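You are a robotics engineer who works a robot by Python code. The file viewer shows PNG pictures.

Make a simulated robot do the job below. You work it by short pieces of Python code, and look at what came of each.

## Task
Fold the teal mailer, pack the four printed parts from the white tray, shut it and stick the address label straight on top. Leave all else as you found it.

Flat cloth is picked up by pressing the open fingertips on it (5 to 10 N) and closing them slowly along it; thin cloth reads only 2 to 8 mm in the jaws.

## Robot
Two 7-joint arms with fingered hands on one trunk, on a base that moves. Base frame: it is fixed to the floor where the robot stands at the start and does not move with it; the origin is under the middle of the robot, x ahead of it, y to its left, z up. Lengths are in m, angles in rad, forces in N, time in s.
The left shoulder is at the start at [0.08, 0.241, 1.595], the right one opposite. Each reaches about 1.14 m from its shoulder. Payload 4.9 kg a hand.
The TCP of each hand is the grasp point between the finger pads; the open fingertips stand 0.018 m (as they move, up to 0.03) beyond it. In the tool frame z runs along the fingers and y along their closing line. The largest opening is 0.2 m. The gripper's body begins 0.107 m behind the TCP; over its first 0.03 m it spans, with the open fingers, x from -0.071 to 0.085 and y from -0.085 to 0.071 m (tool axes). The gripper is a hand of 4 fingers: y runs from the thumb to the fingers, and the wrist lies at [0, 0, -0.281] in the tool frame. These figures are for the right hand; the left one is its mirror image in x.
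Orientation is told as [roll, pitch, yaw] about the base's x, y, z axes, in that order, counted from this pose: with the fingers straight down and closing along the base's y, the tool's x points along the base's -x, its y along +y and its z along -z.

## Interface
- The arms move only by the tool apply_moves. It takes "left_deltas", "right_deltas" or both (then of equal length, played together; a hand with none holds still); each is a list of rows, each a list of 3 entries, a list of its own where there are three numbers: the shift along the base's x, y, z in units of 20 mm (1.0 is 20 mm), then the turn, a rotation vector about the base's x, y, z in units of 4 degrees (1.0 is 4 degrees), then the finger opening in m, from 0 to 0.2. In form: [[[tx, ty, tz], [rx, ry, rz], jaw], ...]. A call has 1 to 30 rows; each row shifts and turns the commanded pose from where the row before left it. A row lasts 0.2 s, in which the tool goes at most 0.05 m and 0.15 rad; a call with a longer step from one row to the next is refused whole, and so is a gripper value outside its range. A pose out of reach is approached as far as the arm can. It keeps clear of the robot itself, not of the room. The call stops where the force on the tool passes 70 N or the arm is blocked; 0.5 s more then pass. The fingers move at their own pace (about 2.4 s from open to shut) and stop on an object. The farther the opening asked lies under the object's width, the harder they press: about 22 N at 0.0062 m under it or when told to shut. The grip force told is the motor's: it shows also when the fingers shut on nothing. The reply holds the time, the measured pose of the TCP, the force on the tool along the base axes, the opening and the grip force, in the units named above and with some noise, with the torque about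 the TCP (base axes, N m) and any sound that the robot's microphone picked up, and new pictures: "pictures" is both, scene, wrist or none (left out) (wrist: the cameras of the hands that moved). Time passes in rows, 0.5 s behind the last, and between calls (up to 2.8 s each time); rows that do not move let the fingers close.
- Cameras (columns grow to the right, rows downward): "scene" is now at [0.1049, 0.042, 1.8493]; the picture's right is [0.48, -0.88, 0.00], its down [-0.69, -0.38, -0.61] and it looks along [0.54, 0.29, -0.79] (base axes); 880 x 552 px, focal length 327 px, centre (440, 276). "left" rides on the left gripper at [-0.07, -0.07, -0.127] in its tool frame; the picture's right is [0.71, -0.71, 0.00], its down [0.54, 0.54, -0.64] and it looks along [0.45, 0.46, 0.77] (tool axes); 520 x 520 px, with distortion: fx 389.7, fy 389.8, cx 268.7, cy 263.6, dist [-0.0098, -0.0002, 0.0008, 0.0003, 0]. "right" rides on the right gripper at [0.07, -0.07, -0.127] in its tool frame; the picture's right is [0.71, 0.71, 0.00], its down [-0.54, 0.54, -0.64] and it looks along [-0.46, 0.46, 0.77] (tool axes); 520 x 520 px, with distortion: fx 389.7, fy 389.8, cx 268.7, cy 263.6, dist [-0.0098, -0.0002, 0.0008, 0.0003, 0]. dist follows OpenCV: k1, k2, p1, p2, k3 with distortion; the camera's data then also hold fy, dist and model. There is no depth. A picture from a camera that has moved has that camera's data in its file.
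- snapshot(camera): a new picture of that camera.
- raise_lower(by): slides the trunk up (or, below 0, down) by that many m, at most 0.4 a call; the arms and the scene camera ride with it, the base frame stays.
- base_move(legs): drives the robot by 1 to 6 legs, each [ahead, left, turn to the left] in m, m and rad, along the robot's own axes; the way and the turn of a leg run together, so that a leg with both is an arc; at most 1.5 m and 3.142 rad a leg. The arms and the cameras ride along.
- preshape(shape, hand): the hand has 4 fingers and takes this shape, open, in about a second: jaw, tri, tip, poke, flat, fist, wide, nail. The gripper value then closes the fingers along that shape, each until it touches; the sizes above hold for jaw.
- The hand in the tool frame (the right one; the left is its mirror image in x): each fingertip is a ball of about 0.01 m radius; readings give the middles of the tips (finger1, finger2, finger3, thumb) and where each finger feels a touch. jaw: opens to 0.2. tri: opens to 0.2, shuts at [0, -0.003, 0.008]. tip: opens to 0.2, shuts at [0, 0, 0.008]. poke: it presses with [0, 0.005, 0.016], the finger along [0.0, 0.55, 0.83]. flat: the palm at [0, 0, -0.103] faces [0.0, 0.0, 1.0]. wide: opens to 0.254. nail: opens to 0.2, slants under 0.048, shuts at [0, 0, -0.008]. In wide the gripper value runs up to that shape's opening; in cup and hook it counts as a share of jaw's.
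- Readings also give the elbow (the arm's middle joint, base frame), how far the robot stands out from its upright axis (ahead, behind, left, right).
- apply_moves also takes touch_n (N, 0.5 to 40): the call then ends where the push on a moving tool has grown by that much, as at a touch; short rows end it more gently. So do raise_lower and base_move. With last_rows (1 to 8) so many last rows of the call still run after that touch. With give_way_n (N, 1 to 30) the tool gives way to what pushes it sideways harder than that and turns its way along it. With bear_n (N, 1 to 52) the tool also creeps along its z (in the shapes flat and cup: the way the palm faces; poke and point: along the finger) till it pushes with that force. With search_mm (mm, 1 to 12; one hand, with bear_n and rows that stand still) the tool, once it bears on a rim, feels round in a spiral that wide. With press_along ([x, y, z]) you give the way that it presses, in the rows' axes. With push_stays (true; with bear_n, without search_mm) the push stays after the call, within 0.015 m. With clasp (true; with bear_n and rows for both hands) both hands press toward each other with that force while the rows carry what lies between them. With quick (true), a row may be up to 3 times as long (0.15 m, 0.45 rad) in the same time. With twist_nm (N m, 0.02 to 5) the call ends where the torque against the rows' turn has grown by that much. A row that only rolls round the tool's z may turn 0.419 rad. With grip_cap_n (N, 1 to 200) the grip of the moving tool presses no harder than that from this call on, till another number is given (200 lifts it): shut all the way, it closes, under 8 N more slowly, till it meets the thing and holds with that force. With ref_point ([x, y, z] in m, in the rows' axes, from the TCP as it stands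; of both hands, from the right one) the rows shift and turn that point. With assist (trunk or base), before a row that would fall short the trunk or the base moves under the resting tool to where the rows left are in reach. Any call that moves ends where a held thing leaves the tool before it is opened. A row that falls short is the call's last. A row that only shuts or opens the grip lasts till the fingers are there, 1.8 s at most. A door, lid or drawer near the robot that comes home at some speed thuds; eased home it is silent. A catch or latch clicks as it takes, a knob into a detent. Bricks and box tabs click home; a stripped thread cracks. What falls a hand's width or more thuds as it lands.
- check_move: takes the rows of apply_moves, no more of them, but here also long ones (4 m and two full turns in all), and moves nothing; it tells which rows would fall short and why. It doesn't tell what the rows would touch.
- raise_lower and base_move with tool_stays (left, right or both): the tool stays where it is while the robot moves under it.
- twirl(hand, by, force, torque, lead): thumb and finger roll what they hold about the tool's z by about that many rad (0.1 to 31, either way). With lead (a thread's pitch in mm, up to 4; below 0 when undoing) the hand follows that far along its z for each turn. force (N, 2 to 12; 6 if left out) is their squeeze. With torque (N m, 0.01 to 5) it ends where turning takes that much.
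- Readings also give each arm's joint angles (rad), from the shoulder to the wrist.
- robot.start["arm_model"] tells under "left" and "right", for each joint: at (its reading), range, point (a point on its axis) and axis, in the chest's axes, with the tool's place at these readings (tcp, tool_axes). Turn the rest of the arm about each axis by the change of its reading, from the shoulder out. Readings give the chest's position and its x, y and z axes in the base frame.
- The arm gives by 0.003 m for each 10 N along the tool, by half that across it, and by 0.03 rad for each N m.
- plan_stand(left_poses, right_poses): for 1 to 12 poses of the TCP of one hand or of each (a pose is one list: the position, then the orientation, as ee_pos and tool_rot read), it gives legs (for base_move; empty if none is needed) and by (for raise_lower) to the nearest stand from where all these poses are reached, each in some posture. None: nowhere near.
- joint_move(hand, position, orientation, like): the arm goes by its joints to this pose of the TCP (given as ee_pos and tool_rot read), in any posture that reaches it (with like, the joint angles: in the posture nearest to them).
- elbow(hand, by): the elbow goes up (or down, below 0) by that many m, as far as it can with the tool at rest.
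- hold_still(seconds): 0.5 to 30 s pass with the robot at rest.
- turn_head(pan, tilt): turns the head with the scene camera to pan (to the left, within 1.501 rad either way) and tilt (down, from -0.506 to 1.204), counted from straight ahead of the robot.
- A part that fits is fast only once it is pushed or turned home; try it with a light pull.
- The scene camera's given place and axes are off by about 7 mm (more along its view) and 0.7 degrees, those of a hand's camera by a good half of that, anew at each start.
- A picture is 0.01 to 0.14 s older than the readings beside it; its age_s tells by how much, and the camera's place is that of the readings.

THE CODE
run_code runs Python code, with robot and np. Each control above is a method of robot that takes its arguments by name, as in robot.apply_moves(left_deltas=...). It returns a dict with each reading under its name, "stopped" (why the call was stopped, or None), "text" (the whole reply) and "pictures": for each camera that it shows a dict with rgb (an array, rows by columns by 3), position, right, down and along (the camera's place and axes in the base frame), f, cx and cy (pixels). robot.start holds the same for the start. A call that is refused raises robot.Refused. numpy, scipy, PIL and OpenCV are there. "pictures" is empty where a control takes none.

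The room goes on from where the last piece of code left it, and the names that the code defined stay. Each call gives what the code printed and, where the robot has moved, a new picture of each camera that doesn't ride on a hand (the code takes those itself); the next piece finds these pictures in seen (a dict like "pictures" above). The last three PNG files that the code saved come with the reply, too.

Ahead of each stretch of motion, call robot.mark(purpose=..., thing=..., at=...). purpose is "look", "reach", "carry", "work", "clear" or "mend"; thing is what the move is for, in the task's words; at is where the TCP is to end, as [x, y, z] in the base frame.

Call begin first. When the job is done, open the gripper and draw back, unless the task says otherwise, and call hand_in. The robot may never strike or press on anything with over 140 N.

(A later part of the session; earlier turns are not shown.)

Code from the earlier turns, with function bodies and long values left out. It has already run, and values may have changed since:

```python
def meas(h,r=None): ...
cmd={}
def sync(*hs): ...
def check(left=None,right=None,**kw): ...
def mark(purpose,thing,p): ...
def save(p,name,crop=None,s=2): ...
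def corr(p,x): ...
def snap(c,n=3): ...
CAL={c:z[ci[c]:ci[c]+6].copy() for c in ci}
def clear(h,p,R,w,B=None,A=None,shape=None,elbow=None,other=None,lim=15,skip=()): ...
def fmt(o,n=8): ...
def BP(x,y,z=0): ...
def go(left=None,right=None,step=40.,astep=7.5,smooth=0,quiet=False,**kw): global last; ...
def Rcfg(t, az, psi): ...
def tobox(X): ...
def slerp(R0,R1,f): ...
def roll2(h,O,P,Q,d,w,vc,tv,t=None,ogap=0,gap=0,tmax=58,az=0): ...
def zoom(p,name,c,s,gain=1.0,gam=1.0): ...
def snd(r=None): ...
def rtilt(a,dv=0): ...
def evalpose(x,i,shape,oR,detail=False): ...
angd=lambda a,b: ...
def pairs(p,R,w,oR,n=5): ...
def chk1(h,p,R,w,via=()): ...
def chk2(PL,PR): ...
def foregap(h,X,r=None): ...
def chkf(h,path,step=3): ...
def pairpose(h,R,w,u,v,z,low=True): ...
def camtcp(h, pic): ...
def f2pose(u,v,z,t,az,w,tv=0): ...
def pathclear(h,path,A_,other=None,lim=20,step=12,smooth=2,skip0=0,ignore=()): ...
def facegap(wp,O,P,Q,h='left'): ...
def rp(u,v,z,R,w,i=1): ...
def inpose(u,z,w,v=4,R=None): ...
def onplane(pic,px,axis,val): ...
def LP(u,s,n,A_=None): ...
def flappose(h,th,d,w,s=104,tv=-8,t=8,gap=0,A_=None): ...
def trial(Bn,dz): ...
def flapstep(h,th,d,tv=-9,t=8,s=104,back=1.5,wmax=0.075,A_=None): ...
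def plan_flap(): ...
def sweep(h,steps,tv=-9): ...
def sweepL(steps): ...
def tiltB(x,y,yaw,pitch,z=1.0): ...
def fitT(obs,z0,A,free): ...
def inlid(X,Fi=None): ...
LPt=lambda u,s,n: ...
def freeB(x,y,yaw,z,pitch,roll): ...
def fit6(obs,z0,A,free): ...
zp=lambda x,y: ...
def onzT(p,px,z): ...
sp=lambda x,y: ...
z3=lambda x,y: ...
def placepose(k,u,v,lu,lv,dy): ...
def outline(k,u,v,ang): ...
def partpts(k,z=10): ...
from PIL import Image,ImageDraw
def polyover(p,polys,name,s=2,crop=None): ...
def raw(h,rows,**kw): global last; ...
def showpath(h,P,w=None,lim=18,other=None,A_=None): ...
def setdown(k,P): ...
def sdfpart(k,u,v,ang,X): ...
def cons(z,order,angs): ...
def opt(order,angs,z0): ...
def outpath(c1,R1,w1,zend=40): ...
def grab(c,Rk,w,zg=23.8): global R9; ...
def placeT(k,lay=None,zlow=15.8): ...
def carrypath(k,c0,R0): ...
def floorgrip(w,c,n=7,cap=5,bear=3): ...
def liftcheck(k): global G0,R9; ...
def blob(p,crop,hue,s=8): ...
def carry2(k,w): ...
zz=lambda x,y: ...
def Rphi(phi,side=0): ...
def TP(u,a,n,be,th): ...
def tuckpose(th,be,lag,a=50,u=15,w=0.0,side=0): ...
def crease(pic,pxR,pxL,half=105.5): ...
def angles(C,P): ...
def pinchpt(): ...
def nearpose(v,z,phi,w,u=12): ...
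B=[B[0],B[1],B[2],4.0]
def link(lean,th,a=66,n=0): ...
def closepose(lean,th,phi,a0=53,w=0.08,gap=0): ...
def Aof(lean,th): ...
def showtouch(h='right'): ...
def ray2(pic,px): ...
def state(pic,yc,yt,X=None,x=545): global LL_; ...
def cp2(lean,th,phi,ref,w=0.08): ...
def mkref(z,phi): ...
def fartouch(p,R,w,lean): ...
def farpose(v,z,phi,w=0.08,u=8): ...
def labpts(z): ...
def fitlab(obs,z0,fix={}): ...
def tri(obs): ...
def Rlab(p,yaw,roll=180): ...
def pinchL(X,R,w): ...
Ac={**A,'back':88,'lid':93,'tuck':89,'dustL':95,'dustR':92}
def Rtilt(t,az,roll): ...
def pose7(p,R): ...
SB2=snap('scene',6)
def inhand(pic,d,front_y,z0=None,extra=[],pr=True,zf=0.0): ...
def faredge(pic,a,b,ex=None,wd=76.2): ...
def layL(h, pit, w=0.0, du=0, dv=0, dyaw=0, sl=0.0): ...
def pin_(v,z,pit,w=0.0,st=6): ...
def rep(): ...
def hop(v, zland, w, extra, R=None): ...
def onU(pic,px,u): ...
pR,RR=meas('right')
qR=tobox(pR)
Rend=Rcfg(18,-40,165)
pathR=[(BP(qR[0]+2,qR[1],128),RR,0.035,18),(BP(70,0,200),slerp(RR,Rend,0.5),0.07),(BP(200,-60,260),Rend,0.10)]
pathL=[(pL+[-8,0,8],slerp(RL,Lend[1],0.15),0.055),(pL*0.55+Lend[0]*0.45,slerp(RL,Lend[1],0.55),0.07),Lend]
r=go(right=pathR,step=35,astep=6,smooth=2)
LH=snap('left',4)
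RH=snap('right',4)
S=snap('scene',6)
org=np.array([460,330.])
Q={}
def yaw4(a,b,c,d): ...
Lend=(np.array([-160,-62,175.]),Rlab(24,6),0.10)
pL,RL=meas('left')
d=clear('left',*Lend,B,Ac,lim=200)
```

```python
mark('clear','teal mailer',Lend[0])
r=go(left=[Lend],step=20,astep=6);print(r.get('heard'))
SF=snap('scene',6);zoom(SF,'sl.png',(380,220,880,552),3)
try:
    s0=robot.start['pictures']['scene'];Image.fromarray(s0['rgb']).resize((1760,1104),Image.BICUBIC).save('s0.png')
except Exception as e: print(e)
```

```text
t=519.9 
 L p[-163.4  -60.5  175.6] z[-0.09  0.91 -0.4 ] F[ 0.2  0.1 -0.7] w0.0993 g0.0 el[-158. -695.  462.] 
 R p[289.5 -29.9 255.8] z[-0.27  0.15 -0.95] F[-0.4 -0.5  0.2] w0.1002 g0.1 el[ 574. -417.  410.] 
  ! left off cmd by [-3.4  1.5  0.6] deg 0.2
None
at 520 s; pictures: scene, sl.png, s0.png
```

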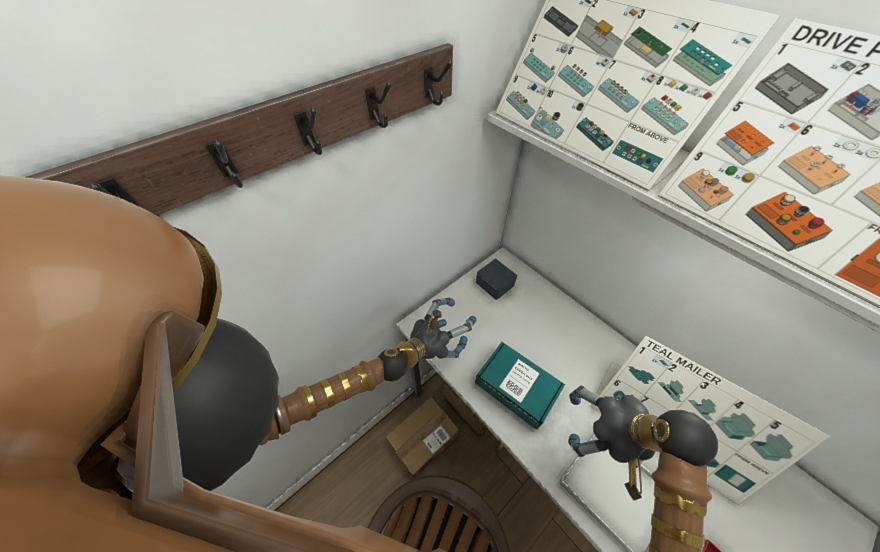

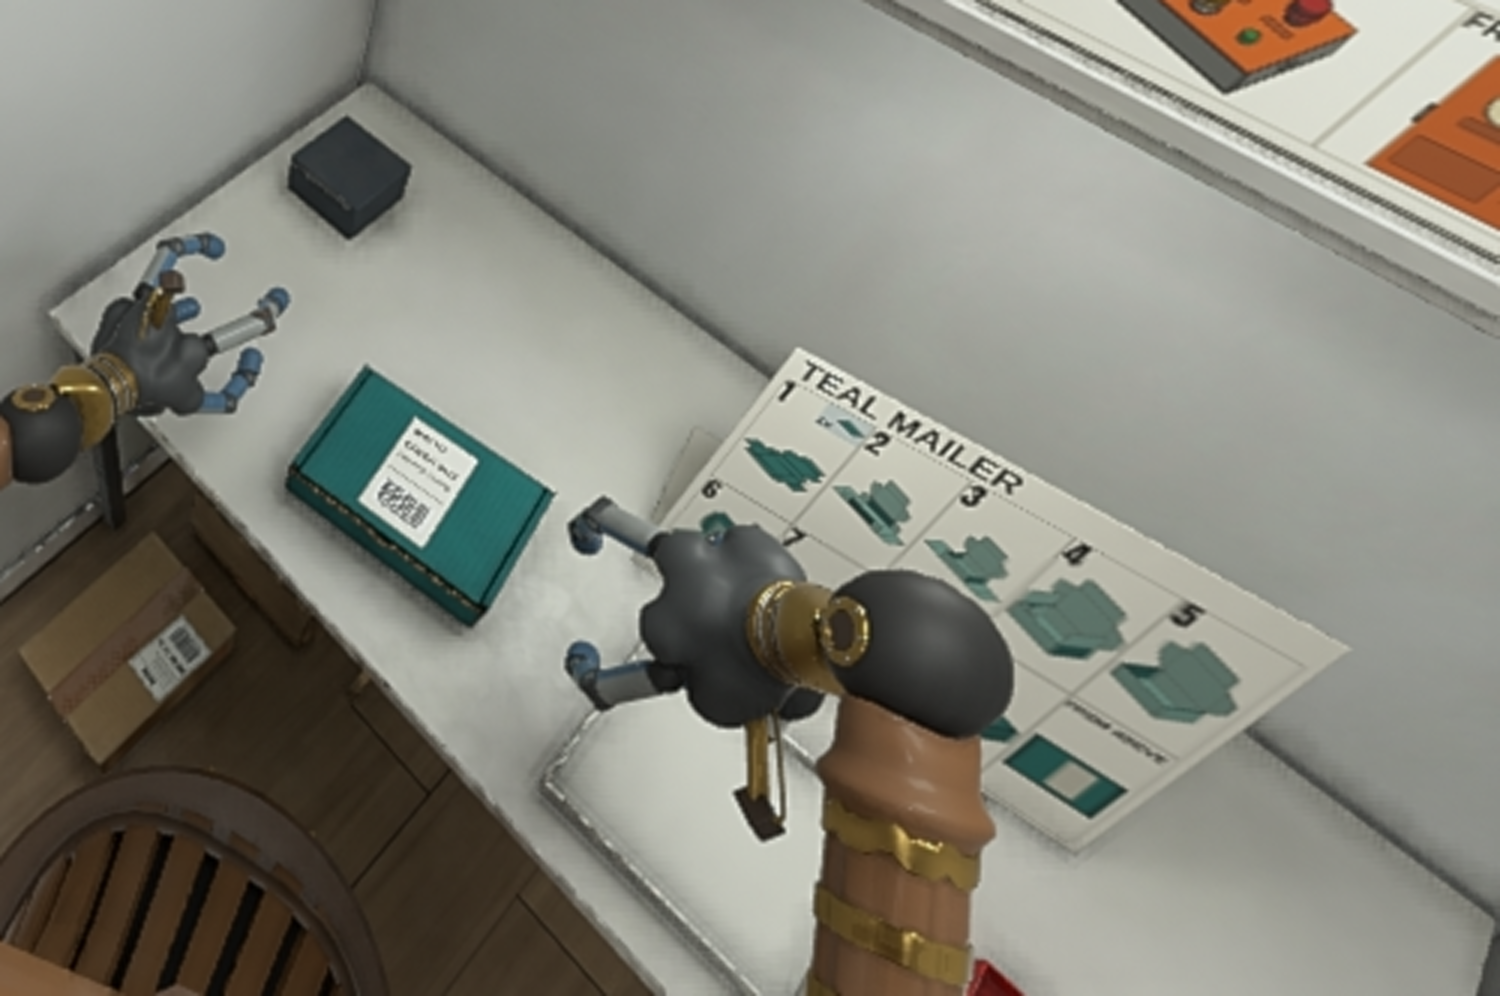

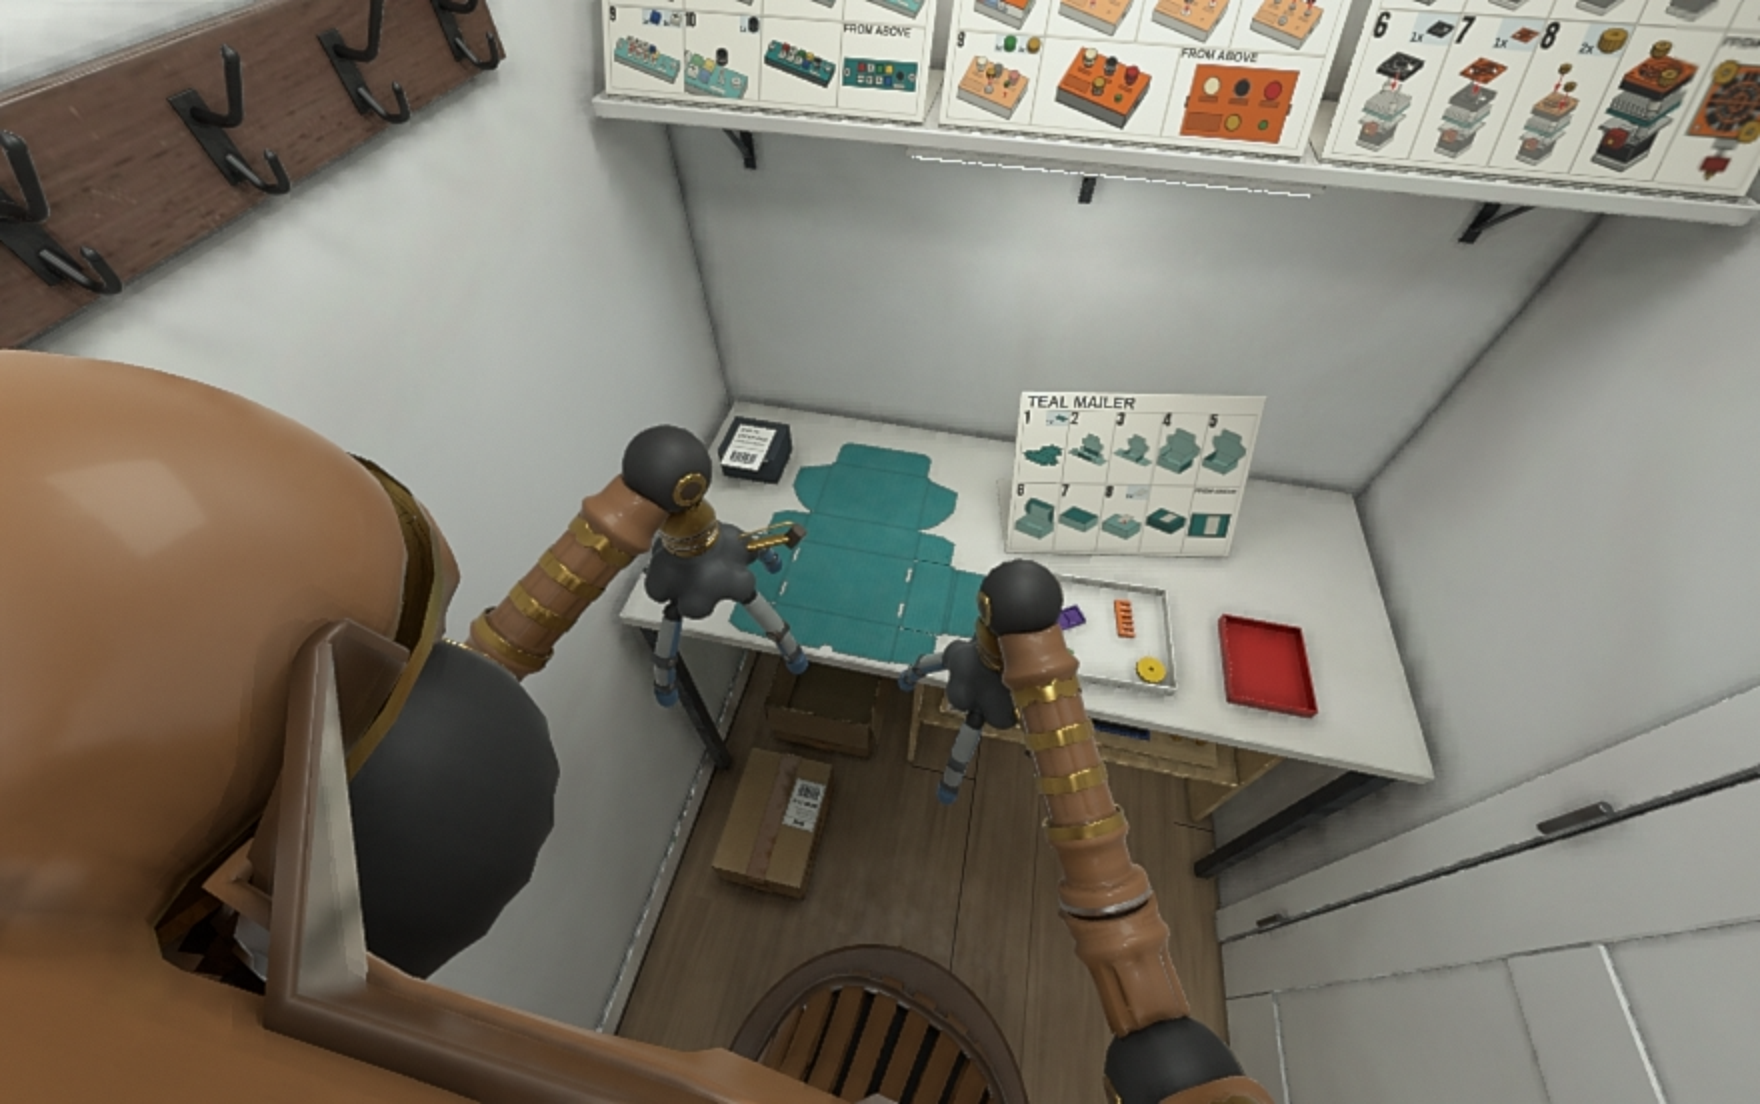

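```python
s0c=corr(robot.start['pictures']['scene'],CAL['scene'])
o=np.array([380,220.])
pairs={'red tray back-left':((1222,616),(978,960),30),'card bottom-right':((1229,556),(1076,853),5),'dispenser front-right foot':((778,484),(348,238),0),
 'parcel top front-left':((712,866),(20,650),-750),'parcel top back-left':((755,747),(153,535),-750)}
for k,(a,b,z) in pairs.items():
    A_=onzT(s0c,np.array(a)/2,z);B_=onzT(SF,o+np.array(b)/3,z);print(k,A_.round(),B_.round(),'moved %.0f'%np.linalg.norm(A_-B_))
print('white tray start: back-right',onzT(s0c,np.array([1167,590])/2,20).round(),'front-right',onzT(s0c,np.array([1175,689])/2,20).round())
print('white tray now: front-left',onzT(SF,o+np.array([545,783])/3,20).round(),'back-right (earlier picture)',onzT(SB2,np.array([684,490.]),20).round())
```

```text
red tray back-left [658.  52.  30.] [656.  53.  30.] moved 2
card bottom-right [694. 212.   5.] [693. 210.   5.] moved 3
dispenser front-right foot [-198.  203.    0.] [-202.  202.    0.] moved 4
parcel top front-left [-264. -399. -750.] [-261. -403. -750.] moved 5
parcel top back-left [-261.  -92. -750.] [-260. -106. -750.] moved 14
white tray start: back-right [571.  94.  20.] front-right [ 576. -102.   20.]
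white tray now: front-left [ 341. -115.   20.] back-right (earlier picture) [532.  60.  20.]
at 520 s; pictures: none, as the robot has not moved
```

```python
for k,px in (('back-right',(677,497)),('back-left',(597,429)),('front-left',(561,481))): print(k,onzT(SF,np.array(px,float),20).round())
```

```text
back-right [569.  91.  20.]
back-left [330.  77.  20.]
front-left [ 340. -117.   20.]
at 520 s; pictures: none, as the robot has not moved
```

Request:
hand_in()

```text
Handed in.
```

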